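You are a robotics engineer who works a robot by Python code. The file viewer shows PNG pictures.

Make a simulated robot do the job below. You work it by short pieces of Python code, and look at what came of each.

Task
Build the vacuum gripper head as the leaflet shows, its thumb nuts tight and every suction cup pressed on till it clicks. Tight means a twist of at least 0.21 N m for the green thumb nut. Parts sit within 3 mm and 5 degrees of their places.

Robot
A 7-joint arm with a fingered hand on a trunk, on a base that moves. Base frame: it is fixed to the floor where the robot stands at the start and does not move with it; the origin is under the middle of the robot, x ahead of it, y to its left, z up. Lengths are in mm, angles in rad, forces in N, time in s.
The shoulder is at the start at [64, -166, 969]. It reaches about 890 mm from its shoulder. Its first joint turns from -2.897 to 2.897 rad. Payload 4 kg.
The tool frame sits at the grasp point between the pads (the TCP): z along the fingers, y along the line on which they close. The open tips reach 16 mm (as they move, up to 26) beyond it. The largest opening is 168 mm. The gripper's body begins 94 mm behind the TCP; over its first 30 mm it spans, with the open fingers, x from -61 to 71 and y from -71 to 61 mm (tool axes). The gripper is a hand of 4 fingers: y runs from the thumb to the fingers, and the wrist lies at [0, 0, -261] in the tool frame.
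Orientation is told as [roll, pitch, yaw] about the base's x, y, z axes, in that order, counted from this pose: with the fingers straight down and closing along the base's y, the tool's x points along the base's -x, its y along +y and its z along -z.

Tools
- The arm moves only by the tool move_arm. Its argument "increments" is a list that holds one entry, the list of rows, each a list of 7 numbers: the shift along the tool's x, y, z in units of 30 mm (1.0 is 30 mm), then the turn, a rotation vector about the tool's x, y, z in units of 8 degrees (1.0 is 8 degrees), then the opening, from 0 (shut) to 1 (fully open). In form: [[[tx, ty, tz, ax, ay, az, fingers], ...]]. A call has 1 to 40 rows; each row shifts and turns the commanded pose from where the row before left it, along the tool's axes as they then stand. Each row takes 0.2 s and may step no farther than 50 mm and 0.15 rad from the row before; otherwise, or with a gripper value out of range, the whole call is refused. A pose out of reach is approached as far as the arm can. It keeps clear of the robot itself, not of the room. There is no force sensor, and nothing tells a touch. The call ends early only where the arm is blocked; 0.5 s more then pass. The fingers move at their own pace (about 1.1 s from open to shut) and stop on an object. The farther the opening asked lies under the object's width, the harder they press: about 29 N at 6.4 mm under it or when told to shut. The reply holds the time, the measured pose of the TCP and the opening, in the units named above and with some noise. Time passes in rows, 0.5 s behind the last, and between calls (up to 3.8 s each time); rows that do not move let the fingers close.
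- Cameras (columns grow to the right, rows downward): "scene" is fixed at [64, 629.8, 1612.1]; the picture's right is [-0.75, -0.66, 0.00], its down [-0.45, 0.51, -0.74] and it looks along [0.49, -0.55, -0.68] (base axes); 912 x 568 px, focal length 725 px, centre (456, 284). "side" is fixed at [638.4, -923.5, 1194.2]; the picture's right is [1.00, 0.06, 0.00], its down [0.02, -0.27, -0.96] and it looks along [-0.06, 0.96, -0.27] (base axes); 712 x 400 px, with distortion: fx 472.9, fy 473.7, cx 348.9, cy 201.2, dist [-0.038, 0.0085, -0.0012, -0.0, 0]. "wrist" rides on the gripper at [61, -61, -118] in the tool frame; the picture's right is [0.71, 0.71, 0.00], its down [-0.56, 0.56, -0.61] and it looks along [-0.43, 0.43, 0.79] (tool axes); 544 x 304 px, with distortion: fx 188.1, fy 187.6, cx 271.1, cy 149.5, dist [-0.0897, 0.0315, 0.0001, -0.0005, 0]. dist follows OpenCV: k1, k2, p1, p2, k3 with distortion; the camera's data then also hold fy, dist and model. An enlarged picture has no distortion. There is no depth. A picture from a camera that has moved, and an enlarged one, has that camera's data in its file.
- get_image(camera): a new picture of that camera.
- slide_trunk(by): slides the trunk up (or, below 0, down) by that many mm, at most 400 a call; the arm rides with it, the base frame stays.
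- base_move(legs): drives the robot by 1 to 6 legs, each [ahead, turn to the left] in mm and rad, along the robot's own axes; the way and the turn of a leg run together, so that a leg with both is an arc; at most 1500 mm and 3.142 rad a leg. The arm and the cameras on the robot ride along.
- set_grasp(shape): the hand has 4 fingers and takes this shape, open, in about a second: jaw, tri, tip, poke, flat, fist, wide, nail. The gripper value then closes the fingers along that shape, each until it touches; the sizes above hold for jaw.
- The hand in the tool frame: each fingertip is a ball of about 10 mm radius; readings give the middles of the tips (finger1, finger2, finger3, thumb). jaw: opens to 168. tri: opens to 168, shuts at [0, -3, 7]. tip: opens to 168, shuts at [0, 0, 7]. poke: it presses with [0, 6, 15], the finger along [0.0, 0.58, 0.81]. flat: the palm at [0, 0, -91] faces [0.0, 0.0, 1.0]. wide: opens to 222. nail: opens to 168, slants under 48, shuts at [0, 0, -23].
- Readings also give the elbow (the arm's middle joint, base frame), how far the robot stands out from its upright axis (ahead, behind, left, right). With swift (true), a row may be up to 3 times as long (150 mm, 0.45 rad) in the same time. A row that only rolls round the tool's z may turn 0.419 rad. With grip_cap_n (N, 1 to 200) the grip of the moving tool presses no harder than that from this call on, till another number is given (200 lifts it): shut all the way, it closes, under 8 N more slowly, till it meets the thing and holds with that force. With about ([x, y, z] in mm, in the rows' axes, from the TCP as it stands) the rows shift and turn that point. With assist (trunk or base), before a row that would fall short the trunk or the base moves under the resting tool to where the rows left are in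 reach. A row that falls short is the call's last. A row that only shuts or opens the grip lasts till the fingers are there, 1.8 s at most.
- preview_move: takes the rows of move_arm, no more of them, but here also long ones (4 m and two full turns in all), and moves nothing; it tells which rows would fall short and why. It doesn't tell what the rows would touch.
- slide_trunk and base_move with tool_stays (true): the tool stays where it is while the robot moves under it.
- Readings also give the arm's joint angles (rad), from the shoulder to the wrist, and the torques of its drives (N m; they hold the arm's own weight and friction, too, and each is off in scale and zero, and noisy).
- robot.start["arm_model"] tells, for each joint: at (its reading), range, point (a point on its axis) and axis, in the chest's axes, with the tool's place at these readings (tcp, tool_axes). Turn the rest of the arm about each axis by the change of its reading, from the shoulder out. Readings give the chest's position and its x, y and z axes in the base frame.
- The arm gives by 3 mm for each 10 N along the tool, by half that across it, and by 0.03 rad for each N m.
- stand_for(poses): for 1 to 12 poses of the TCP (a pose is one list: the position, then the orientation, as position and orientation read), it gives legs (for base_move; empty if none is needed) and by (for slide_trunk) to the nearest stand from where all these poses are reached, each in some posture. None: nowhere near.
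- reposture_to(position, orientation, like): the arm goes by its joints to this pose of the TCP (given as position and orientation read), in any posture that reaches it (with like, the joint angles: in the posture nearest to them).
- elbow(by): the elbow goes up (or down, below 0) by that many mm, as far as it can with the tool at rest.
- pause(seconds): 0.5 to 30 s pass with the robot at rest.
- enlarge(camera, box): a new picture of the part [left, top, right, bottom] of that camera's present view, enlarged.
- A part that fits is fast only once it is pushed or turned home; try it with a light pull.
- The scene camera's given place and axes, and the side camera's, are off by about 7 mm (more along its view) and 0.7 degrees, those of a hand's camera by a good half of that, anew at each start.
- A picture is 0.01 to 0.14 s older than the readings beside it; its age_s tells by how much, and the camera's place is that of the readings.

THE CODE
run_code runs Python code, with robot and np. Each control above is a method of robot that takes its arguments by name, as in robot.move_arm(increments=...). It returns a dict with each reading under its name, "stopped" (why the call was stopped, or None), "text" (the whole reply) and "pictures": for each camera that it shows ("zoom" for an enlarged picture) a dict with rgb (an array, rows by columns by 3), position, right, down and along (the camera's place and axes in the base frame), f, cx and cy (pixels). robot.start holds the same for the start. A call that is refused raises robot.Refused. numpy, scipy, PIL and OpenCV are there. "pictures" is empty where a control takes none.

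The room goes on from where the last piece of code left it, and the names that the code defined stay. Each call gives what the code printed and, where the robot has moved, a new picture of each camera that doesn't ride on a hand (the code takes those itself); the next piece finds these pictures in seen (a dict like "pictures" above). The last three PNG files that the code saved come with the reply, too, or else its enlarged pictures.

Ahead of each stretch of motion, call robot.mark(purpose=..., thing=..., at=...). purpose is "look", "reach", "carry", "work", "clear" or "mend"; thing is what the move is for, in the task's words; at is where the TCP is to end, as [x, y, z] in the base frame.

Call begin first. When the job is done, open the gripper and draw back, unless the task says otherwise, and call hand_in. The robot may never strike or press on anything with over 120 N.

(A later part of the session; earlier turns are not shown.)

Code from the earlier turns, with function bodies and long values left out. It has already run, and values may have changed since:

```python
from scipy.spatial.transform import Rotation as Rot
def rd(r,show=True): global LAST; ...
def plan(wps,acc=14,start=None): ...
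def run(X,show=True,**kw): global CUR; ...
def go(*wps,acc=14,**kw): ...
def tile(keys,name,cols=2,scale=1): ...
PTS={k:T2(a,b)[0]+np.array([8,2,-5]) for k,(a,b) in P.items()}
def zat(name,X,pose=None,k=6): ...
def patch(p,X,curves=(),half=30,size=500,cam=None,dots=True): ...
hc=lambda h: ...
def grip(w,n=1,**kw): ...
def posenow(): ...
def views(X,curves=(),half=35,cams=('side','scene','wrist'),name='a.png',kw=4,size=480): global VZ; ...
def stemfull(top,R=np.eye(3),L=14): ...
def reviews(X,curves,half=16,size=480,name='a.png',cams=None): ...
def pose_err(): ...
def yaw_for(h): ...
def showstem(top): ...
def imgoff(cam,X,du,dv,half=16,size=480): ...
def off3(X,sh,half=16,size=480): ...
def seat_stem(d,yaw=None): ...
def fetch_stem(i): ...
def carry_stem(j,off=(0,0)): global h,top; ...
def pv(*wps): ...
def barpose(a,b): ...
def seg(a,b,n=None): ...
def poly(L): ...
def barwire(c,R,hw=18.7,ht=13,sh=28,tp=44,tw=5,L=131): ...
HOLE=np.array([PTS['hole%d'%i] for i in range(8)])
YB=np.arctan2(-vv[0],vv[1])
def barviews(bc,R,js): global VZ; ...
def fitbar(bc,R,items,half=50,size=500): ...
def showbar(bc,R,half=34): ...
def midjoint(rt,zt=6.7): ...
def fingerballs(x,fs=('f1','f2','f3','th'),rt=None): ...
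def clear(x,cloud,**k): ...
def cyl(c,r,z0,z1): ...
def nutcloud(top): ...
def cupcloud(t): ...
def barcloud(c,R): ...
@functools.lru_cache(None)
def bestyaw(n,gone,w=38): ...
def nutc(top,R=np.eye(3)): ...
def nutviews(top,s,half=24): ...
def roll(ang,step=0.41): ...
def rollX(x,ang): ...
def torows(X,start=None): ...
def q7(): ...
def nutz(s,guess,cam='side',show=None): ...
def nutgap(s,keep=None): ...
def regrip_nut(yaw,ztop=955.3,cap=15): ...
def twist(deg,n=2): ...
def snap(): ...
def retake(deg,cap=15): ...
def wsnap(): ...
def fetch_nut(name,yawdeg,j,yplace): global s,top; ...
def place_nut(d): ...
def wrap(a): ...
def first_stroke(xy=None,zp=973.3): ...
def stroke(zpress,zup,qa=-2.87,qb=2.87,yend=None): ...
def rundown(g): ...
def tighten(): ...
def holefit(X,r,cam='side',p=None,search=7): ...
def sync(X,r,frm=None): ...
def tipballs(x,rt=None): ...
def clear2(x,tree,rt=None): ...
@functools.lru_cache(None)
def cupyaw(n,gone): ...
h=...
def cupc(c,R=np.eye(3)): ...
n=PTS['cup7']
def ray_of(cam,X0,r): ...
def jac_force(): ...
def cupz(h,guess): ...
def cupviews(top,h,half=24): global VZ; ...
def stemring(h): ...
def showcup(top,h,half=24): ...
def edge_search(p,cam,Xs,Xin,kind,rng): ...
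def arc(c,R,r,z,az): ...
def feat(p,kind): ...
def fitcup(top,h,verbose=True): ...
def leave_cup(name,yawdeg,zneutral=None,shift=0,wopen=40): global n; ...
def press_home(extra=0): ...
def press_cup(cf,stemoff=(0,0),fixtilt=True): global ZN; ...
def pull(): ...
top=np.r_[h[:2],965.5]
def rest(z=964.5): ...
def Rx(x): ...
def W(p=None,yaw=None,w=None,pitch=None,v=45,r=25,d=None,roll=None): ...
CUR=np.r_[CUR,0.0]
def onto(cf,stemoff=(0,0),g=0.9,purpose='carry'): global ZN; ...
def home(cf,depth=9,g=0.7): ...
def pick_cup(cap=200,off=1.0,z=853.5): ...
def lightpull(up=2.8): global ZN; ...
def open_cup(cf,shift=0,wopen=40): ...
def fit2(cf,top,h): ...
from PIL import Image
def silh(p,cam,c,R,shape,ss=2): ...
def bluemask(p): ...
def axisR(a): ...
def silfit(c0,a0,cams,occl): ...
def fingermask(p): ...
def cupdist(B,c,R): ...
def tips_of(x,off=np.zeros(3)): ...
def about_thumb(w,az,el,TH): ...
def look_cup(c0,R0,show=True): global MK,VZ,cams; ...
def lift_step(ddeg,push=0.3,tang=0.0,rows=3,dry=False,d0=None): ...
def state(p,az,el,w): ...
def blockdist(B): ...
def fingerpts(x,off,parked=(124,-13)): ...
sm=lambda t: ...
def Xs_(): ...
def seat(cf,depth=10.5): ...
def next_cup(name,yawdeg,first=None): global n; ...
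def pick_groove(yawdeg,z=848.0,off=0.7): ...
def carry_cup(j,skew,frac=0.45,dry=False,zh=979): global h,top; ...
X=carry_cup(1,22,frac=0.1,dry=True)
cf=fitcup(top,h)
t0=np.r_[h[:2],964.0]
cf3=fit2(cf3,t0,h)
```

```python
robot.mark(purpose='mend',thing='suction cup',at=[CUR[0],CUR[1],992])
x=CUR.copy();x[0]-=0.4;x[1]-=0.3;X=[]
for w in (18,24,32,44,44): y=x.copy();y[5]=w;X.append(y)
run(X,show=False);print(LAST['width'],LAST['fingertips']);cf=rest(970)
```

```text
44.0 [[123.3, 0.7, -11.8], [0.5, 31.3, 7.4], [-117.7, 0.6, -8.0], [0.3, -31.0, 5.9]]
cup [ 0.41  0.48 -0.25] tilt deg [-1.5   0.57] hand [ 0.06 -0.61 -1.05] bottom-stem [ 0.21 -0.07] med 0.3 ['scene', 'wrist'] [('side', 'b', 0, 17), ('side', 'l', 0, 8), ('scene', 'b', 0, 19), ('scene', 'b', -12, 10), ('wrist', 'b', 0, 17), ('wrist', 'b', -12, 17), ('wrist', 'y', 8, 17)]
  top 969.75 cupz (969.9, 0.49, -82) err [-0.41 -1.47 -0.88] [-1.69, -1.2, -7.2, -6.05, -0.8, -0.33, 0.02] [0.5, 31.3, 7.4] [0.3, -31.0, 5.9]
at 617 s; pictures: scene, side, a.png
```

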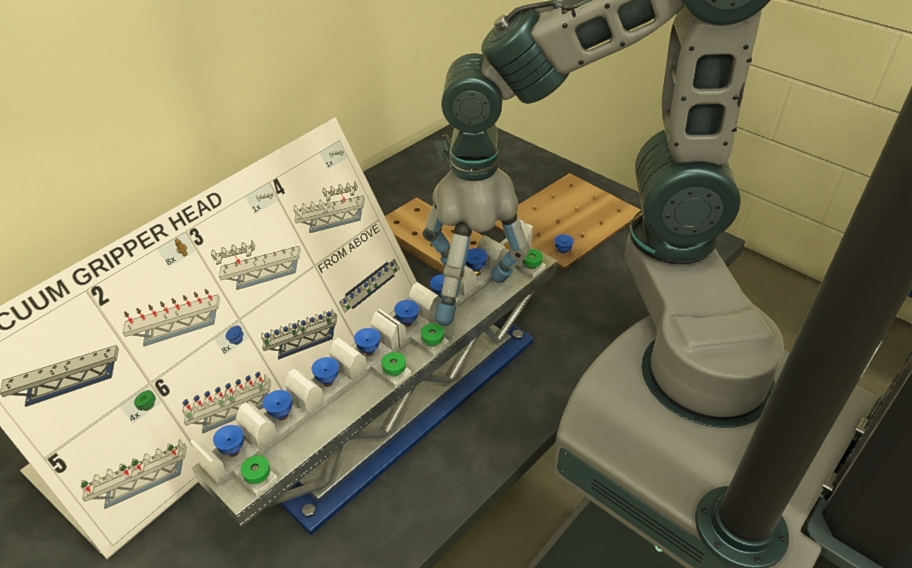

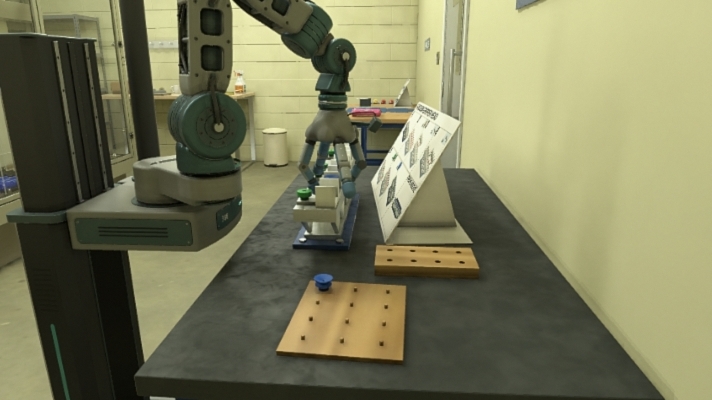

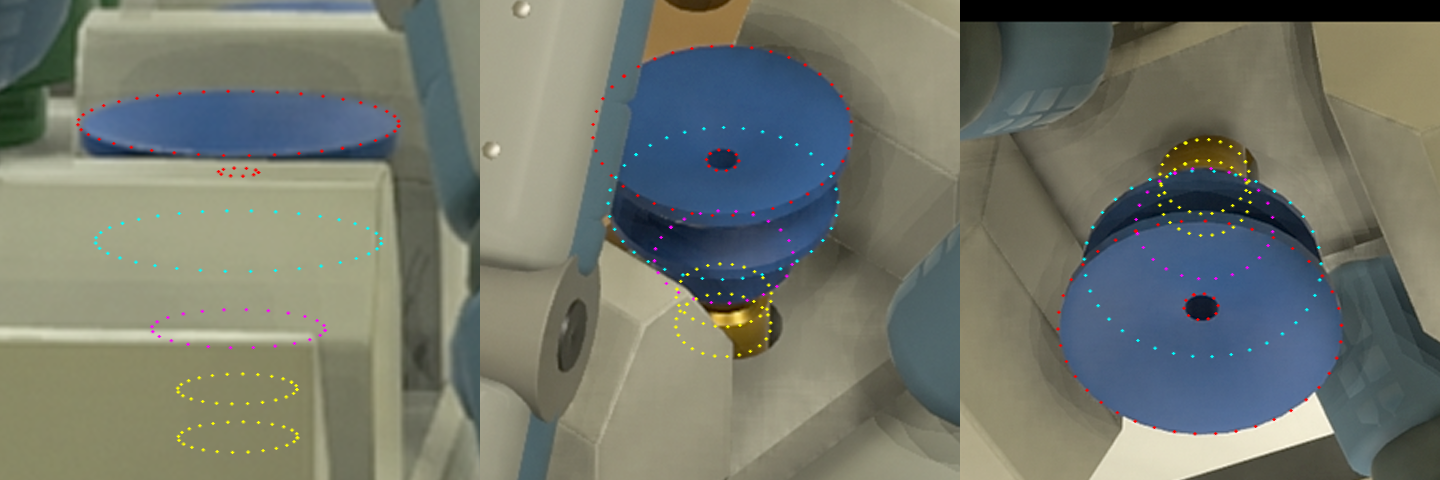

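```python
q=h[:2]+[1.4,-0.6]
X=plan([W([q[0],q[1],991],pitch=0,roll=0,v=14)]);x=X[-1].copy();x[5]=0
run(np.vstack([X,x,x]),show=False);print(LAST['width'],LAST['fingertips']);cf=rest(970)
```

```text
0.0 [[118.2, 0.4, -7.9], [-0.1, 8.4, 6.8], [-117.7, 0.6, -8.0], [-0.4, -4.3, 6.4]]
cup [-3.06  6.48 11.19] tilt deg [-1.31  0.4 ] hand [-0.56 19.82 -0.56] bottom-stem [-3.2  6. ] med 0.11 ['scene', 'wrist'] [('scene', 'b', -12, 3)]
  top 981.19 cupz (975.42, 1.67, -43) err [-0.69  1.15 -0.5 ] [-0.21, -0.08, -6.05, -5.63, -0.03, -0.04, 0.06] [-0.1, 8.4, 6.8] [-0.4, -4.3, 6.4]
at 620 s; pictures: scene, side, a.png
```

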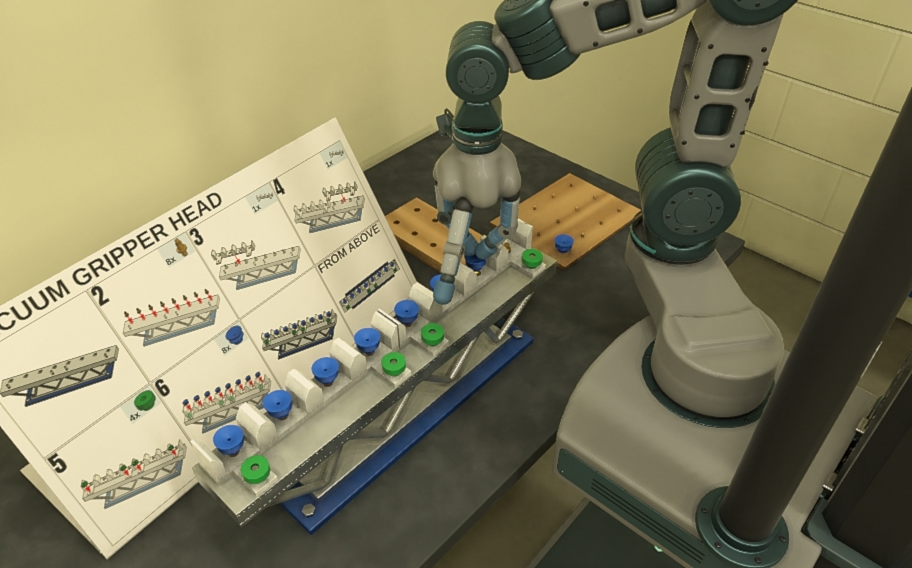

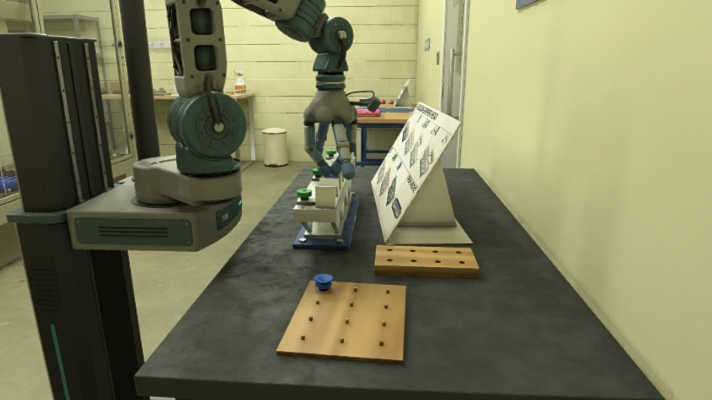

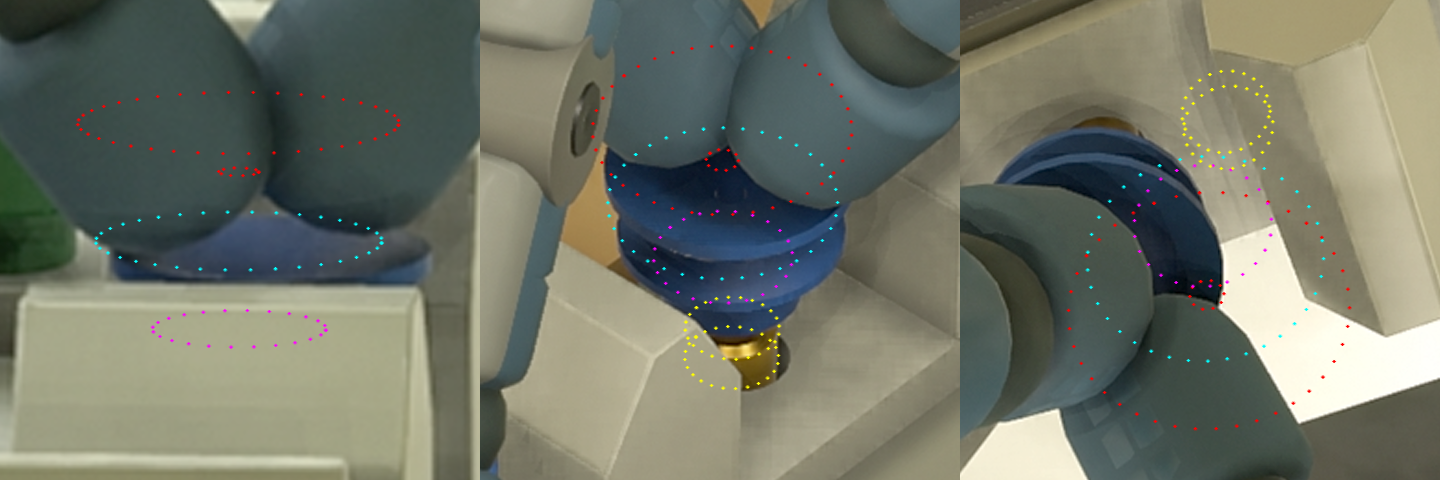

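```python
def showseat(z=964.3):
    t=np.r_[h[:2],z];P={c:zat(c,t-[0,0,10],posenow(),k=4 if c=='wrist' else 6) for c in('side','scene','wrist')}
    tile([patch(P[k],t-[0,0,6 if k=='side' else 12],cupc(t),26,520,cam=P[k]['cam']) for k in P],'a.png',3)
    print('cmd',CUR[:3],'err',pose_err(),LAST['joint torques'],LAST['fingertips'])
q=CUR[:2]+[0.8,0.1]
robot.mark(purpose='work',thing='suction cup',at=[q[0],q[1],969])
go(W([q[0],q[1],986],v=5,r=1),W([q[0],q[1],970.5],v=4),show=False);showseat()
```

```text
cmd [552.49  46.55 970.5 ] err [-1.39  0.45 11.4 ] [-0.64, 0.3, 2.21, 0.45, 0.14, -1.32, 0.03] [[100.1, 0.0, 3.8], [-0.6, 8.0, 6.5], [-99.0, 0.4, 3.7], [0.3, -3.9, 5.1]]
at 622 s; pictures: scene, side, a.png
```

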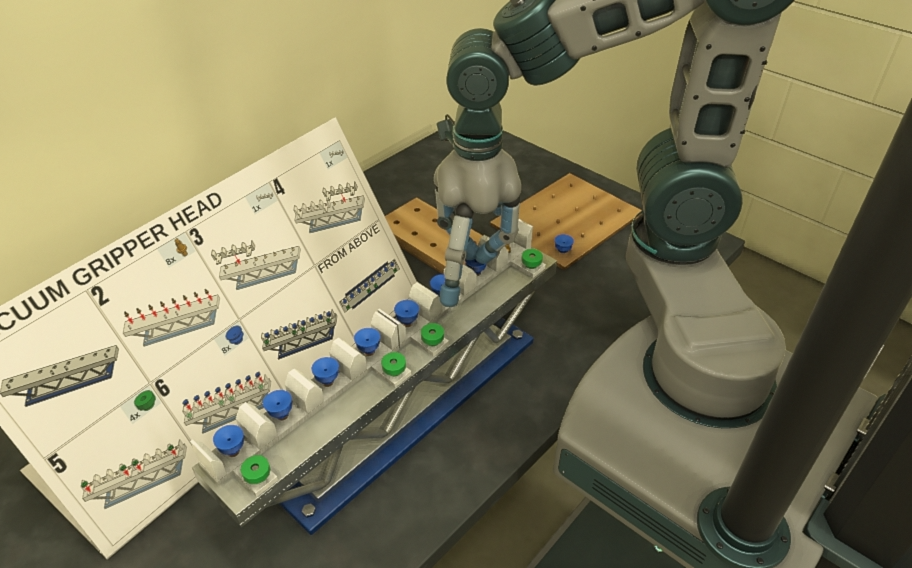

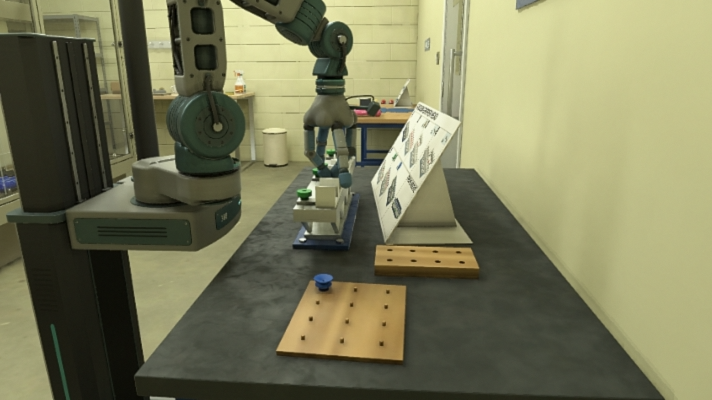

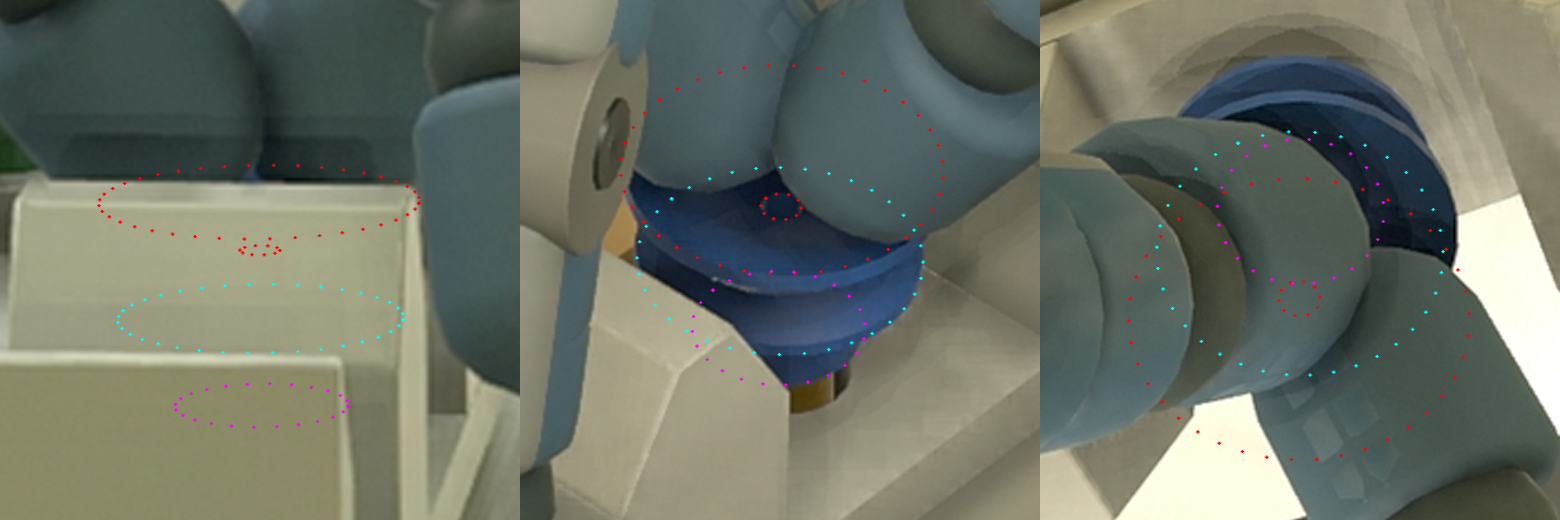

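```python
def next_cup(name,yawdeg,first=None,frac=0.8):
    global n
    here=CUR[:3].copy();n=PTS[name];y=np.radians(yawdeg);y0=CUR[3]
    wp=(first or [])+[W([here[0],here[1],1008],v=22,r=16)]
    wp+=[W([n[0],min(n[1]+25,-190),1005],r=50,yaw=y0+(y-y0)*frac,w=46,pitch=0,roll=0),W([n[0],n[1],915],yaw=y,r=25),W([n[0],n[1],877],v=22)]
    X=plan(wp);pr=robot.preview_move(increments=[torows(X)])['text'].split('\n')[0];assert pr.startswith('every'),pr
    dm=min(blockdist(b) if b[1]>-70 else 99 for x in X[3:] for pk in((97,5),(124,-13)) for P in fingerpts(x,np.zeros(3),pk).values() for b in P);print('clearance',dm);assert dm>17
    robot.mark(purpose='reach',thing='suction cup',at=[n[0],n[1],853.5])
    run(X,show=False);print(LAST['fingertips'],LAST['joint angles'],LAST['orientation']);sync(n,2.0,here)
next_cup('cup0',40)
print([cupz(HOLE[j],964.5) for j in (7,6,5,4,3,2,1)])
views(n,cupc(n+[0,0,5]),half=40,kw=3,name='s.png',size=400,cams=('side','wrist'))
```

```text
clearance 26.203117199407732
[[123.5, 0.0, -12.6], [-0.5, 31.9, 7.6], [-124.1, 1.0, -12.8], [-0.5, -32.0, 7.5]] [1.115, -0.958, 0.15, 2.393, -0.002, 0.599, -2.426] [0.002, -0.001, 0.7]
sync: wrist says hand is off by [-1.   1.4] reading [-0.99  1.25  0.3 ] contrast -133
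yaw fix 0.0019
[(964.52, 0.32, -156), (964.6, 0.94, -151), (964.77, 0.56, -147), (964.12, 0.03, -144), (964.83, 0.37, -143), (964.69, 0.08, -134), (964.55, 0.08, -134)]
at 626 s; pictures: scene, side, s.png
```

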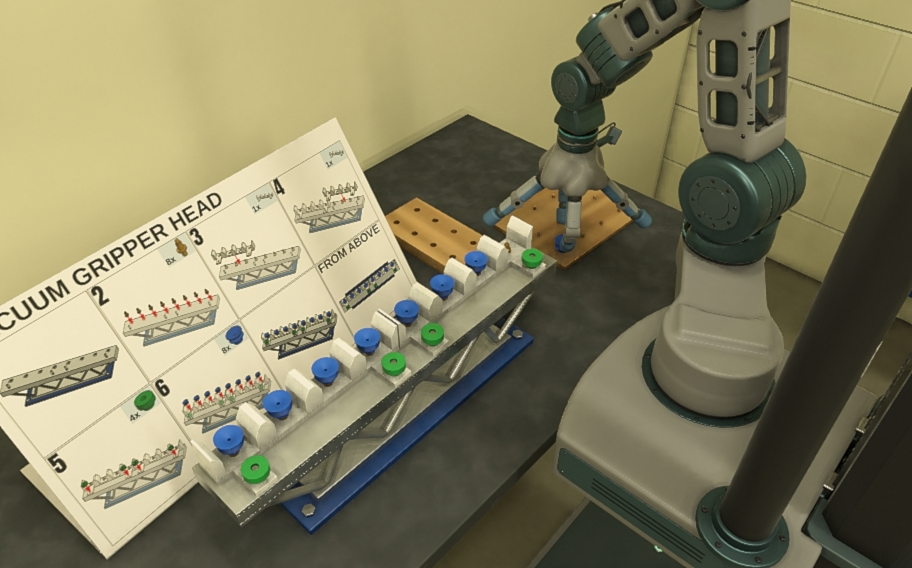

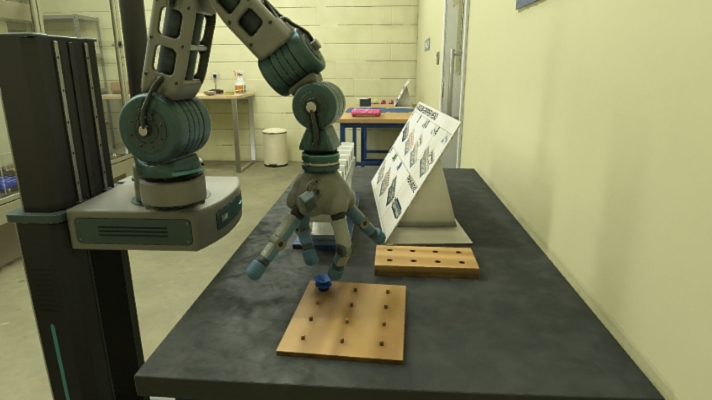

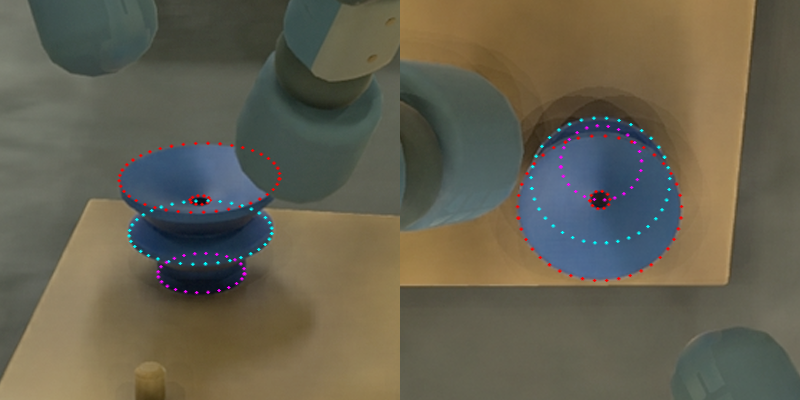

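```python
pick_cup()
carry_cup(0,-24,frac=0.5,zh=982)
top=np.r_[h[:2],978.0];cf=fitcup(top,h)
```

```text
at cup [ 0.37 -2.08 -1.3 ]
grip 27.8 [[113.2, 0.5, -3.4], [-0.1, 22.8, 5.6], [-113.6, 1.3, -3.8], [0.3, -19.9, 4.3]]
n 16 cmd [548.73 -19.95 982.     1.13   0.     0.     0.  ] err [ 0.47 -0.45 -1.6 ]
t 632.0 p [549.2, -20.4, 980.4] o [0.0, 0.002, 1.129] w 28.2 stop None 
  q [0.785, -1.218, -0.248, 2.374, 0.003, 1.016, -2.269] tq [0.3, 0.17, -5.17, -5.56, -0.12, -0.08, 0.02] 
  tips [[100.3, 0.2, 4.6], [0.3, 21.9, 6.1], [-96.4, 0.4, 4.6], [0.1, -21.7, 6.2]] chest [161.4, -0.2, 1100.3]
cup [-0.52 -0.7   2.08] tilt deg [1.68 0.28] hand [0.32 0.29 0.62] bottom-stem [-0.62 -0.08] med 0.35 ['scene', 'wrist'] [('side', 'b', 0, 9), ('side', 'l', 0, 14), ('scene', 'b', 0, 12), ('scene', 'b', -12, 10), ('wrist', 'b', 0, 17), ('wrist', 'b', -12, 17), ('wrist', 'y', 8, 15)]
at 632 s; pictures: scene, side, s.png, a.png
```

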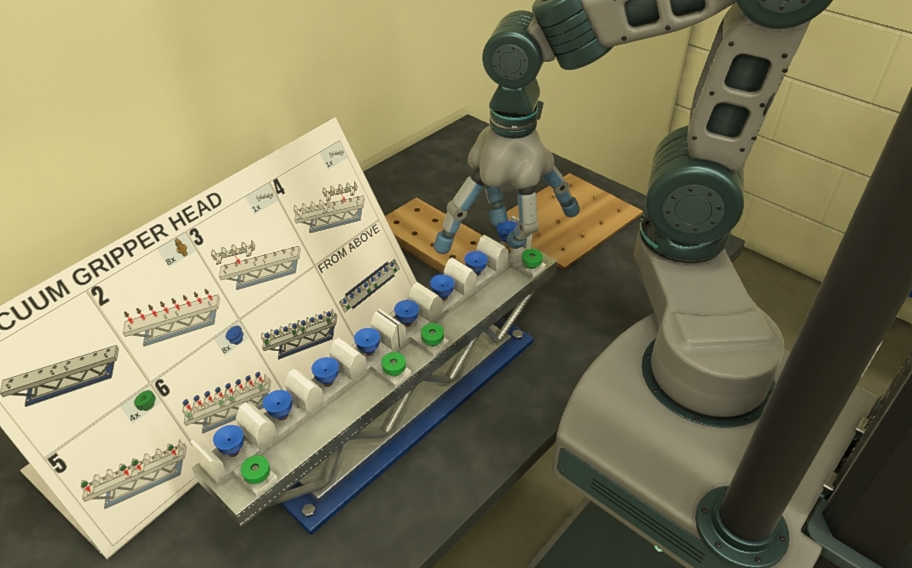

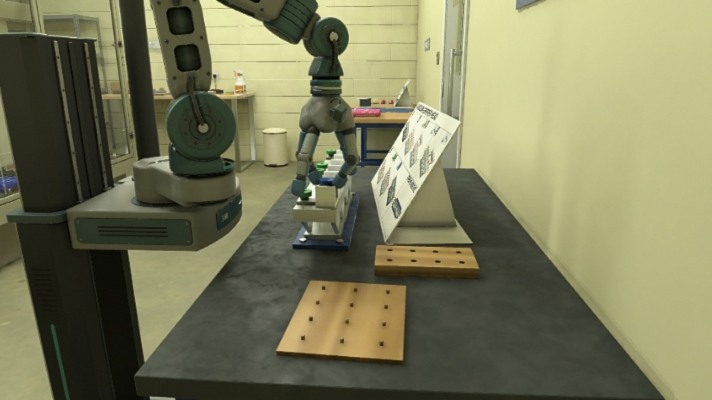

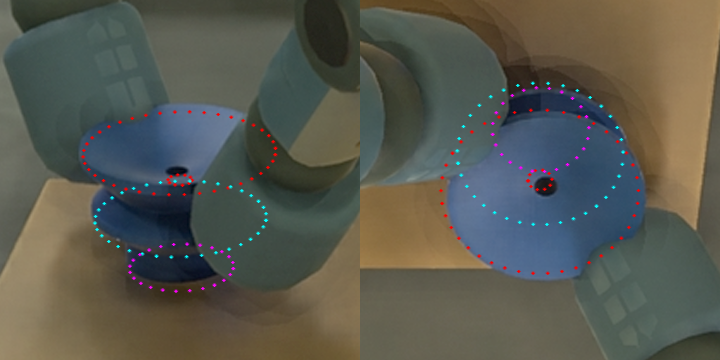

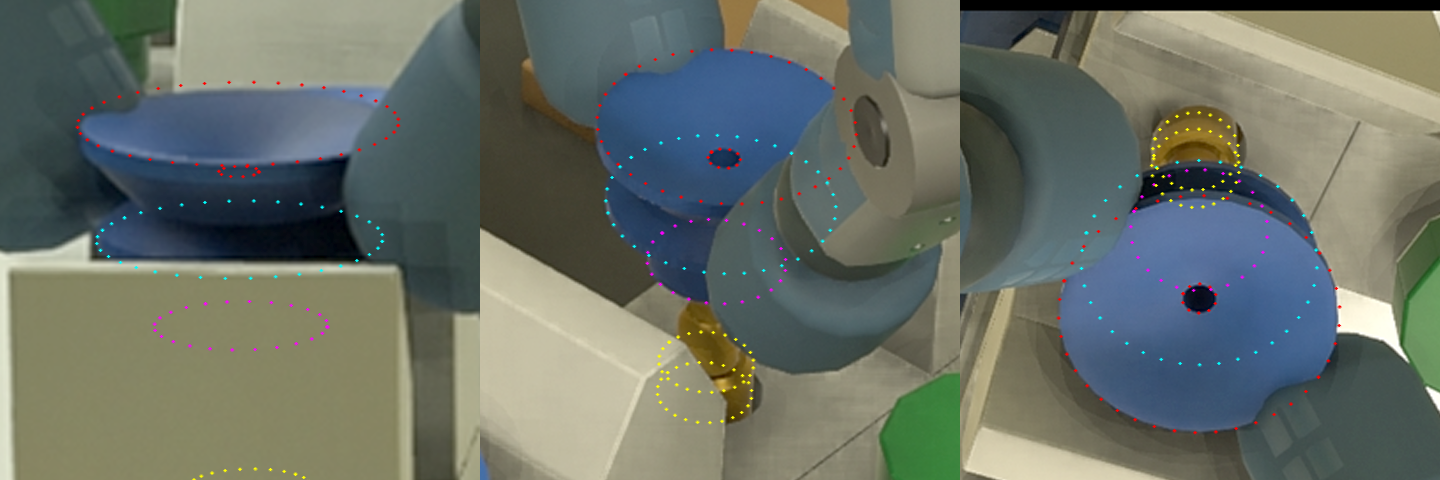

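```python
c,R,x=cf;g=0.3;dp=-x[4]*g;dr=-x[3]*g
bot=c+axisR(x[3:5]*0.5)@[0,0,-21];p=np.r_[h[:2],953.3]+Rot.from_rotvec([dr,dp,0]).as_matrix()@(CUR[:3]-bot);ZN=p[2]-9.8
robot.mark(purpose='carry',thing='suction cup',at=[p[0],p[1],ZN+4.4])
go(W(p,pitch=CUR[4]+dp,roll=CUR[6]+dr,v=6,r=0.7),W([p[0],p[1],ZN+4.4],v=3.5),show=False);print(CUR);cf2=rest(970)
```

```text
[549.27 -19.36 970.81   1.13  -0.     0.    -0.01]
cup [ 0.04 -0.9  -0.59] tilt deg [ 2.52 -1.66] hand [ 0.58 -0.39  0.8 ] bottom-stem [0.65 0.02] med 0.36 ['scene', 'wrist'] [('side', 'b', 0, 14), ('side', 'l', 0, 14), ('scene', 'b', 0, 12), ('scene', 'b', -12, 14), ('wrist', 'b', 0, 17), ('wrist', 'b', -12, 17), ('wrist', 'y', 8, 6)]
  top 969.41 cupz (969.84, 0.1, -78) err [0.53 0.96 1.19] [0.1, 0.04, -4.28, -4.74, -0.06, -0.14, 0.05] [0.3, 21.9, 6.1] [-0.2, -21.2, 5.2]
at 633 s; pictures: scene, side, a.png
```

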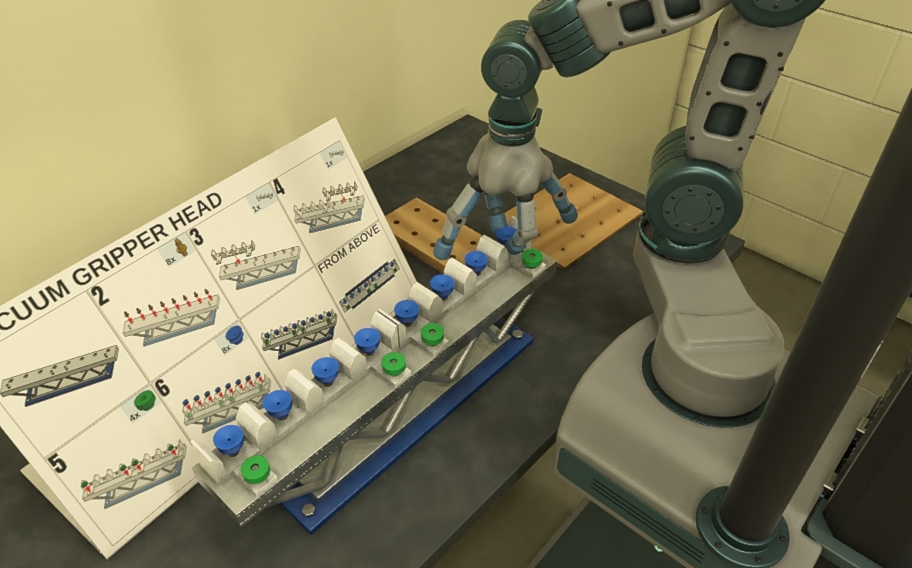

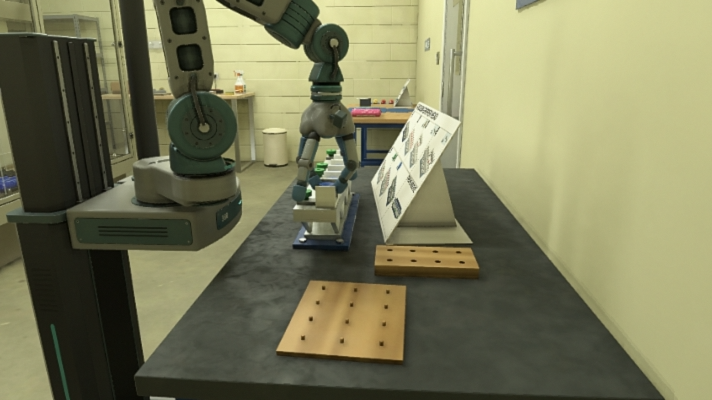

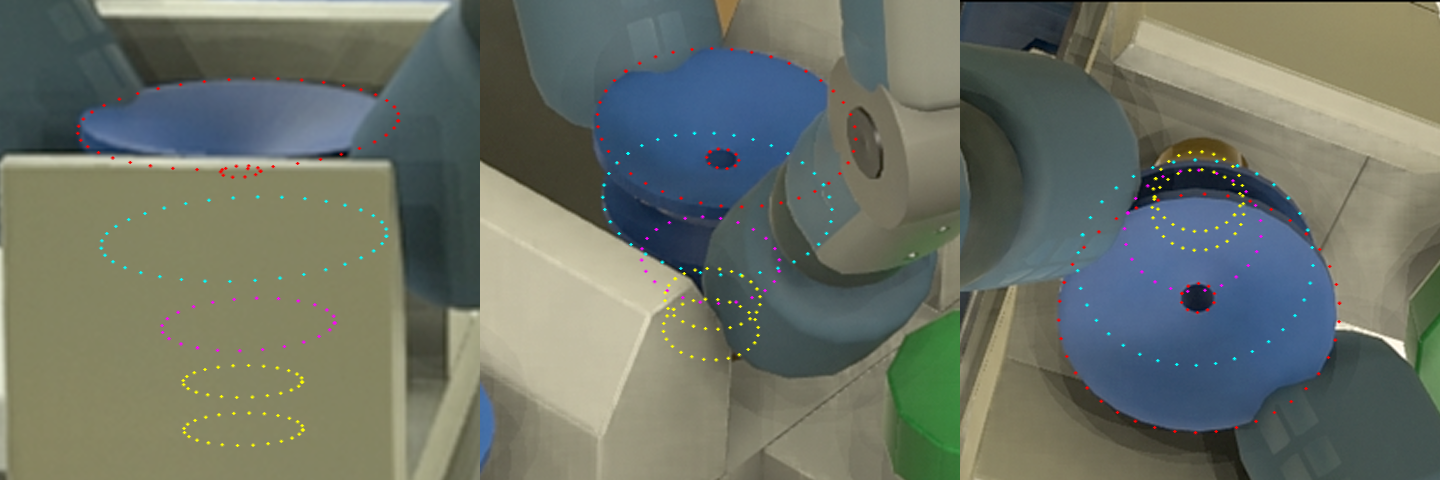

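```python
robot.mark(purpose='reach',thing='suction cup',at=[CUR[0],CUR[1],990])
x=CUR.copy();x[2]+=0.5;X=[]
for w in (26,33,43): y=x.copy();y[5]=w;X.append(y)
run(X,show=False);print(LAST['width'],LAST['fingertips']);cf=rest(970);cz=cupz(h,970)
assert 968.5<cz[0]<971.5 and cz[1]<1.5 and LAST['width']>39
e=pose_err()*0.5+cf[2][5:8]*0.5
q=cf[0][:2]-e[:2]-1.3*Rx(CUR)[:2,1];print(q-h[:2])
X=plan([W([q[0],q[1],990.5],pitch=0,roll=0,v=14)]);x=X[-1].copy();x[5]=0
run(np.vstack([X,x]),show=False);showseat(969.8)
```

```text
43.7 [[123.7, 0.5, -10.8], [-0.6, 31.1, 5.7], [-122.6, -0.5, -11.2], [0.3, -31.3, 6.6]]
cup [-0.18 -0.83 -0.61] tilt deg [ 2.38 -2.12] hand [ 0.54 -0.55 -0.32] bottom-stem [0.59 0.04] med 0.35 ['scene', 'wrist'] [('side', 'b', 0, 14), ('side', 'l', 0, 14), ('scene', 'b', 0, 17), ('scene', 'b', -12, 14), ('wrist', 'b', 0, 17), ('wrist', 'b', -12, 17), ('wrist', 'y', 8, 8)]
  top 969.39 cupz (969.7, 0.34, -86) err [ 1.23 -1.24  0.49] [-0.14, 0.0, -4.91, -5.59, -0.02, -0.02, 0.05] [-0.6, 31.1, 5.7] [0.3, -31.3, 6.6]
[ 0.11 -0.49]
cmd [548.84 -20.44 990.5 ] err [ 1.06 -0.36 -0.9 ] [-0.22, -0.02, -4.54, -5.65, 0.0, -0.05, 0.05] [[119.8, -0.5, -8.0], [-0.6, 6.7, 7.6], [-120.5, -0.4, -8.7], [-0.3, -4.5, 6.0]]
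at 637 s; pictures: scene, side, a.png
```

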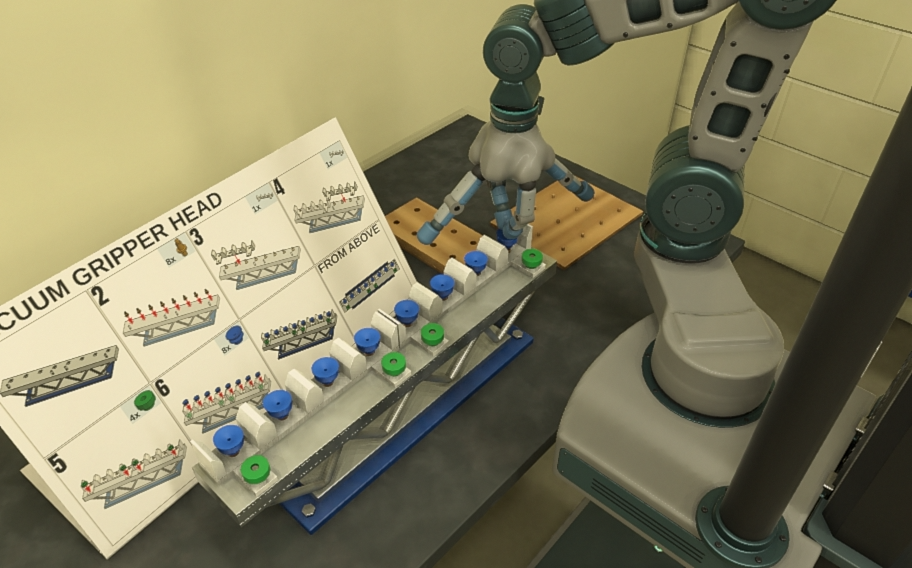

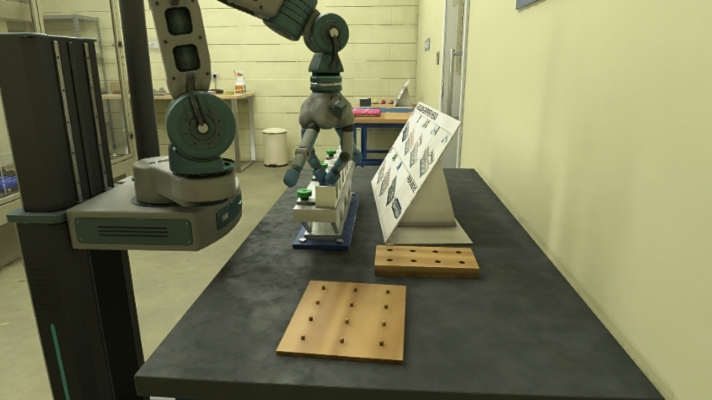

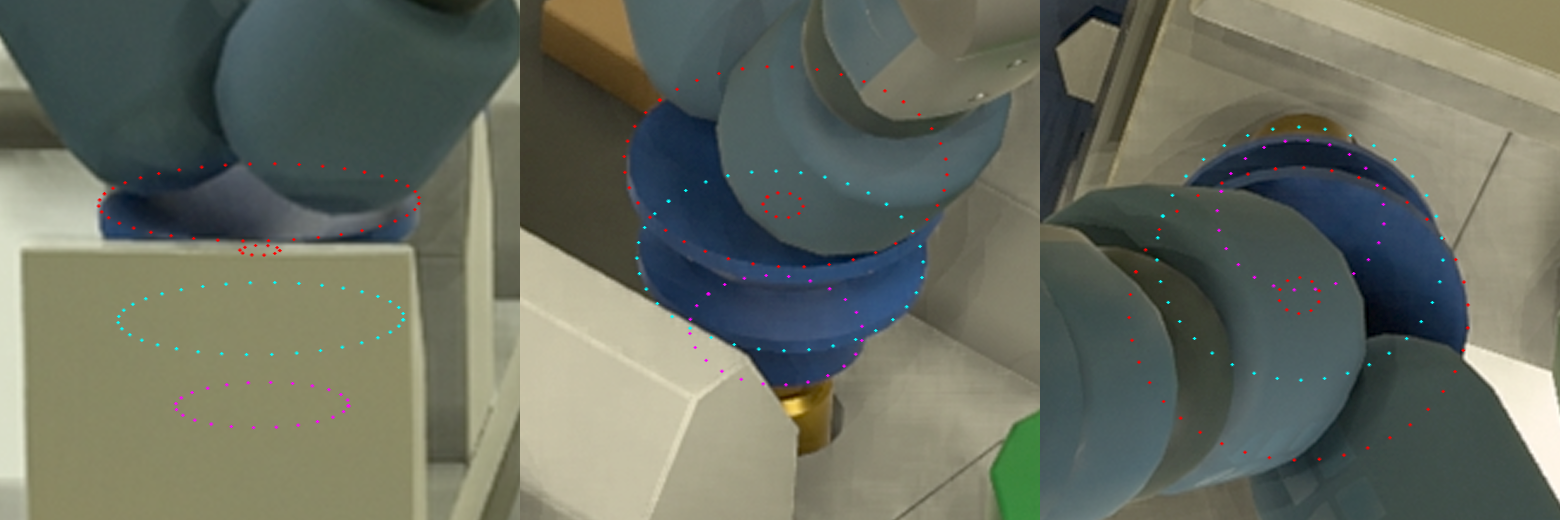

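```python
q=CUR[:2]+[1.2,0.2]
robot.mark(purpose='work',thing='suction cup',at=[q[0],q[1],972])
go(W([q[0],q[1],987],v=5,r=1),W([q[0],q[1],972],v=4),show=False);showseat()
```

```text
cmd [550.04 -20.24 972.  ] err [-0.14 -0.06  9.8 ] [-0.46, 0.38, 2.04, 0.4, 0.2, -0.89, 0.09] [[109.2, 0.1, 0.3], [-0.4, 6.6, 6.2], [-104.2, 0.4, 1.9], [-0.3, -4.5, 6.0]]
at 639 s; pictures: scene, side, a.png
```

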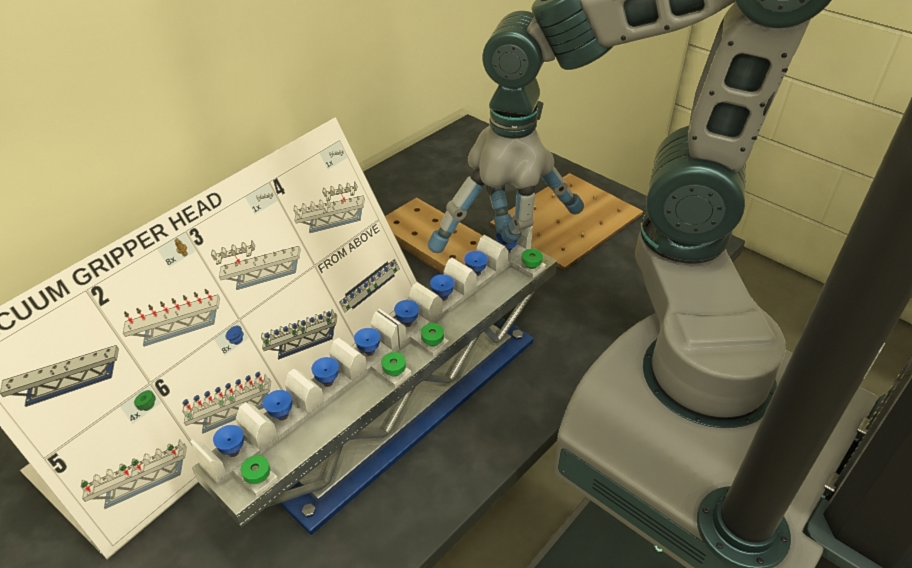

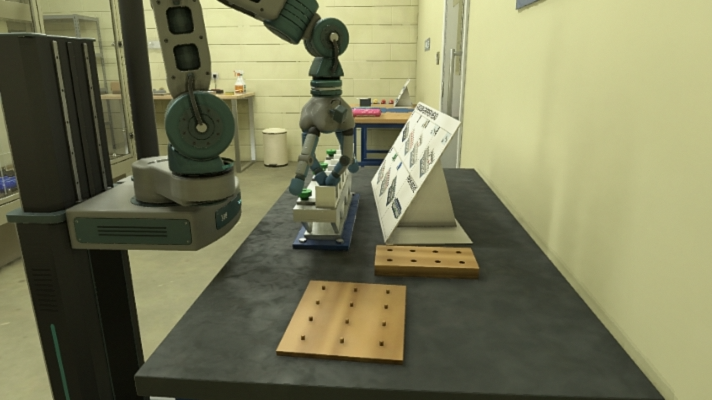

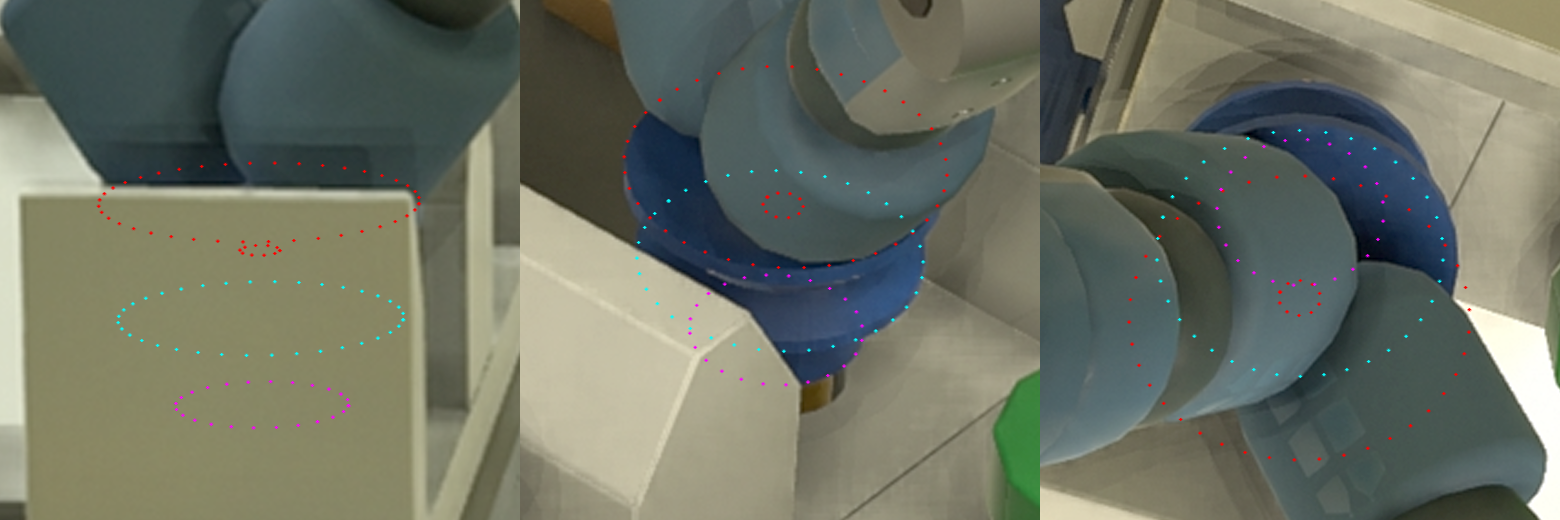

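```python
X=plan([W(d=[0,0,42],v=22,r=18),W([545,-170,1075],w=90,v=35)])
pr=robot.preview_move(increments=[torows(X)])['text'];assert pr.startswith('every'),pr
robot.mark(purpose='clear',thing='suction cup',at=[545,-170,1075])
run(X)
print([cupz(HOLE[j],964.5) for j in range(8)])
tile([patch(zat('scene',HOLE[j]+[0,0,22]),HOLE[j]+[0,0,22],cupc(np.r_[HOLE[j][:2],964.4]),22,380) for j in range(8)],'a.png',4)
r=robot.get_image(camera='wrist');Image.fromarray(r['pictures']['wrist']['rgb']).resize((1088,608)).save('b.png')
```

```text
n 10 cmd [ 545.   -170.   1075.      1.13    0.     90.      0.  ] err [-0.4 -0.3 -2.6]
t 641.5 p [544.6, -170.3, 1072.4] o [0.003, -0.001, 1.128] w 88.5 stop None 
  q [1.133, -1.051, -0.262, 2.053, -0.007, 1.351, -2.773] tq [-0.13, -0.35, -5.58, -6.2, 0.0, -0.01, 0.02] 
  tips [[125.0, 0.4, -12.3], [-0.4, 54.3, 7.5], [-123.8, -0.1, -13.3], [0.7, -54.4, 7.4]] chest [160.8, -0.1, 1100.1]
[(964.56, 0.06, -128), (964.55, 0.08, -133), (964.69, 0.08, -134), (964.83, 0.37, -143), (964.12, 0.03, -144), (964.77, 0.56, -147), (964.6, 0.94, -152), (964.52, 0.32, -156)]
at 641 s; pictures: scene, side, a.png, b.png
```

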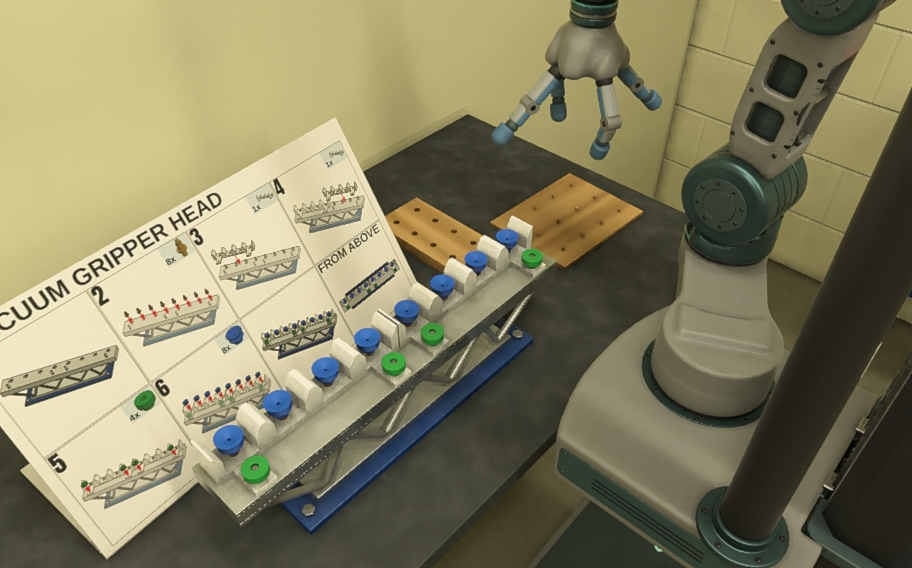

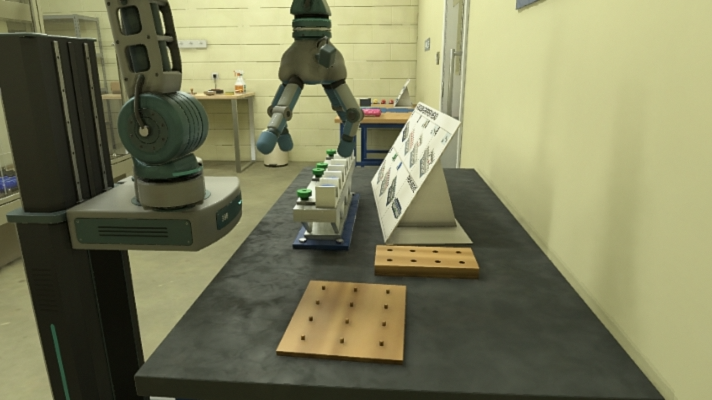

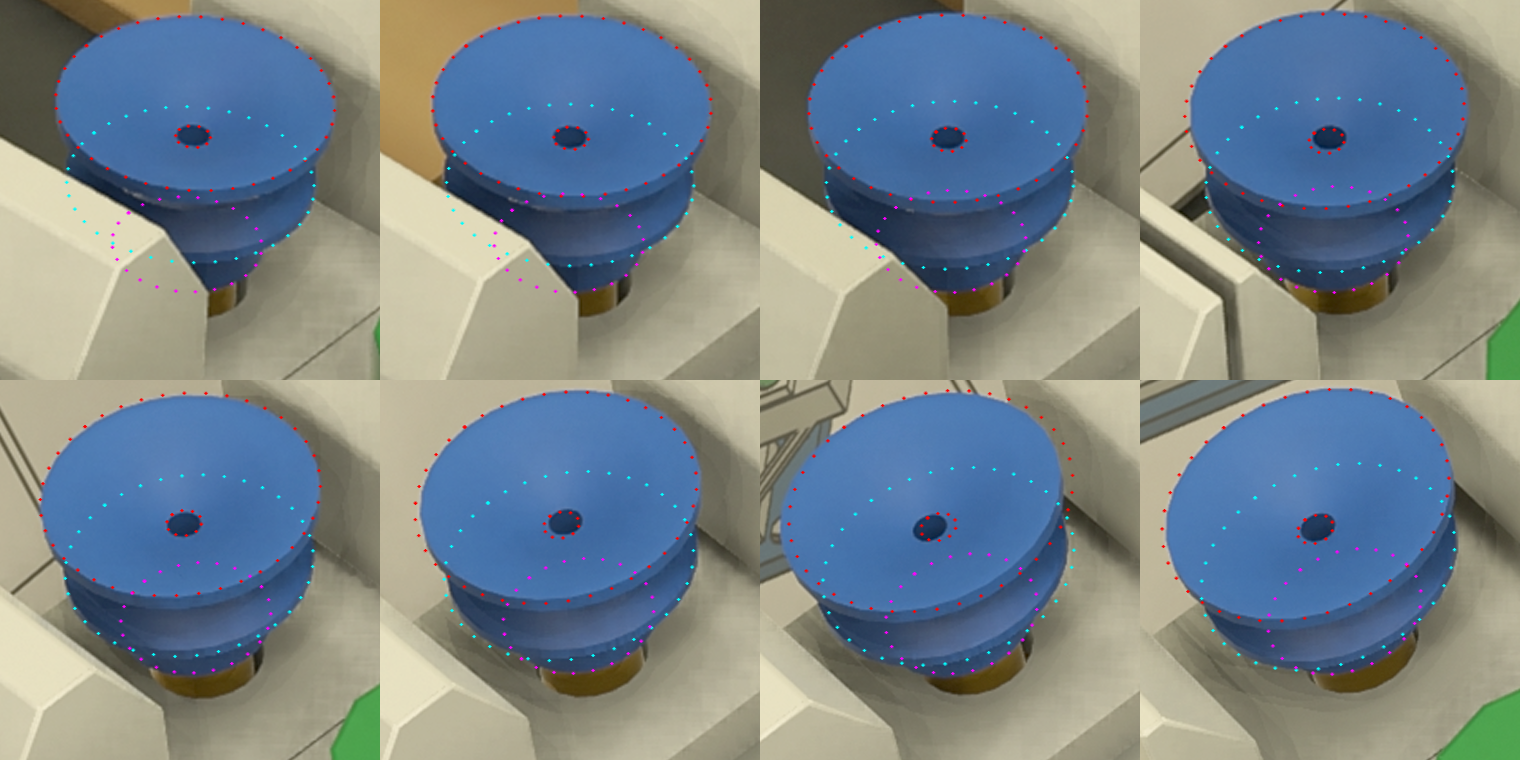

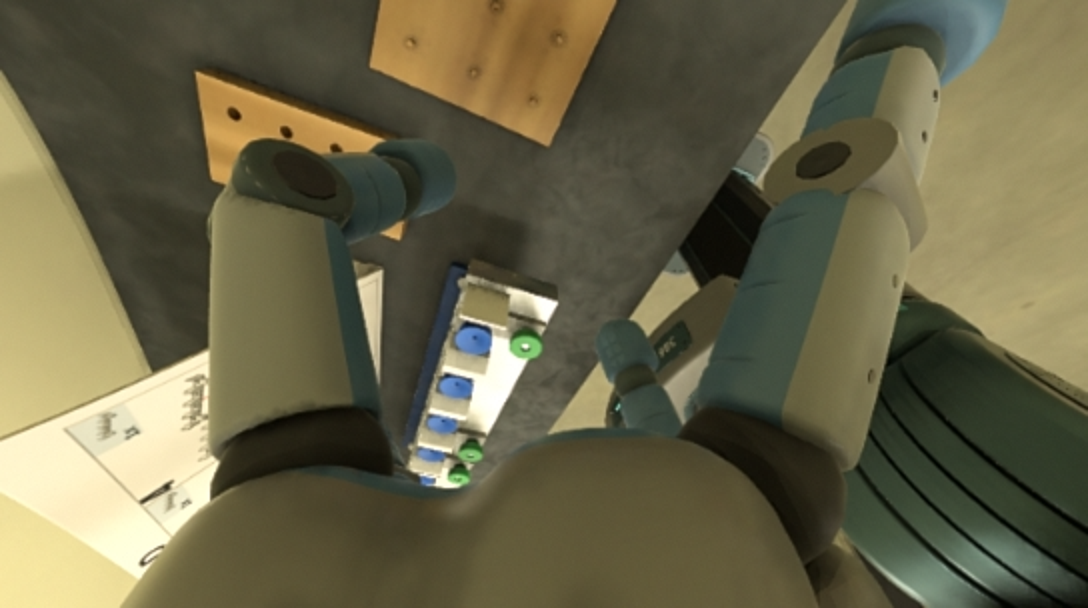

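```python
import os,glob
fs=sorted(glob.glob('*_zoom.png'),key=lambda s:int(s.split('_')[0]));print(os.getcwd(),len(fs),fs[-3:],fs[:3])
if fs:
    im=Image.open(fs[-1]);print(im.size,{k:str(v)[:400] for k,v in im.info.items()})
print([f for f in os.listdir('.') if not f.endswith('_zoom.png')][-20:])
```

```text
/workdir/runs/start0 0 [] []
['now.json', '.link', '.new', 'a.png', '.mark', 'c.png', 's.png', 'w.png', '.shown', 'printed.txt', 'pics', 'b.png']
at 641 s; pictures: none, as the robot has not moved
```

```python
fs=glob.glob('pics/*.png');print(len(fs))
fs=sorted(fs,key=lambda s:int(''.join(ch for ch in os.path.basename(s).split('_')[0] if ch.isdigit()) or 0));print(fs[:3],fs[-5:])
z=[f for f in fs if 'zoom' in f]
if z:
    im=Image.open(z[-1]);print(im.size,{k:str(v)[:600] for k,v in im.info.items()})
```

```text
909
['pics/000_scene.png', 'pics/000_wrist.png', 'pics/000_side.png'] ['pics/1085_zoom.png', 'pics/1086_zoom.png', 'pics/1087_wrist.png', 'pics/1088_side.png', 'pics/1088_scene.png']
(912, 568) {}
at 641 s; pictures: none, as the robot has not moved
```

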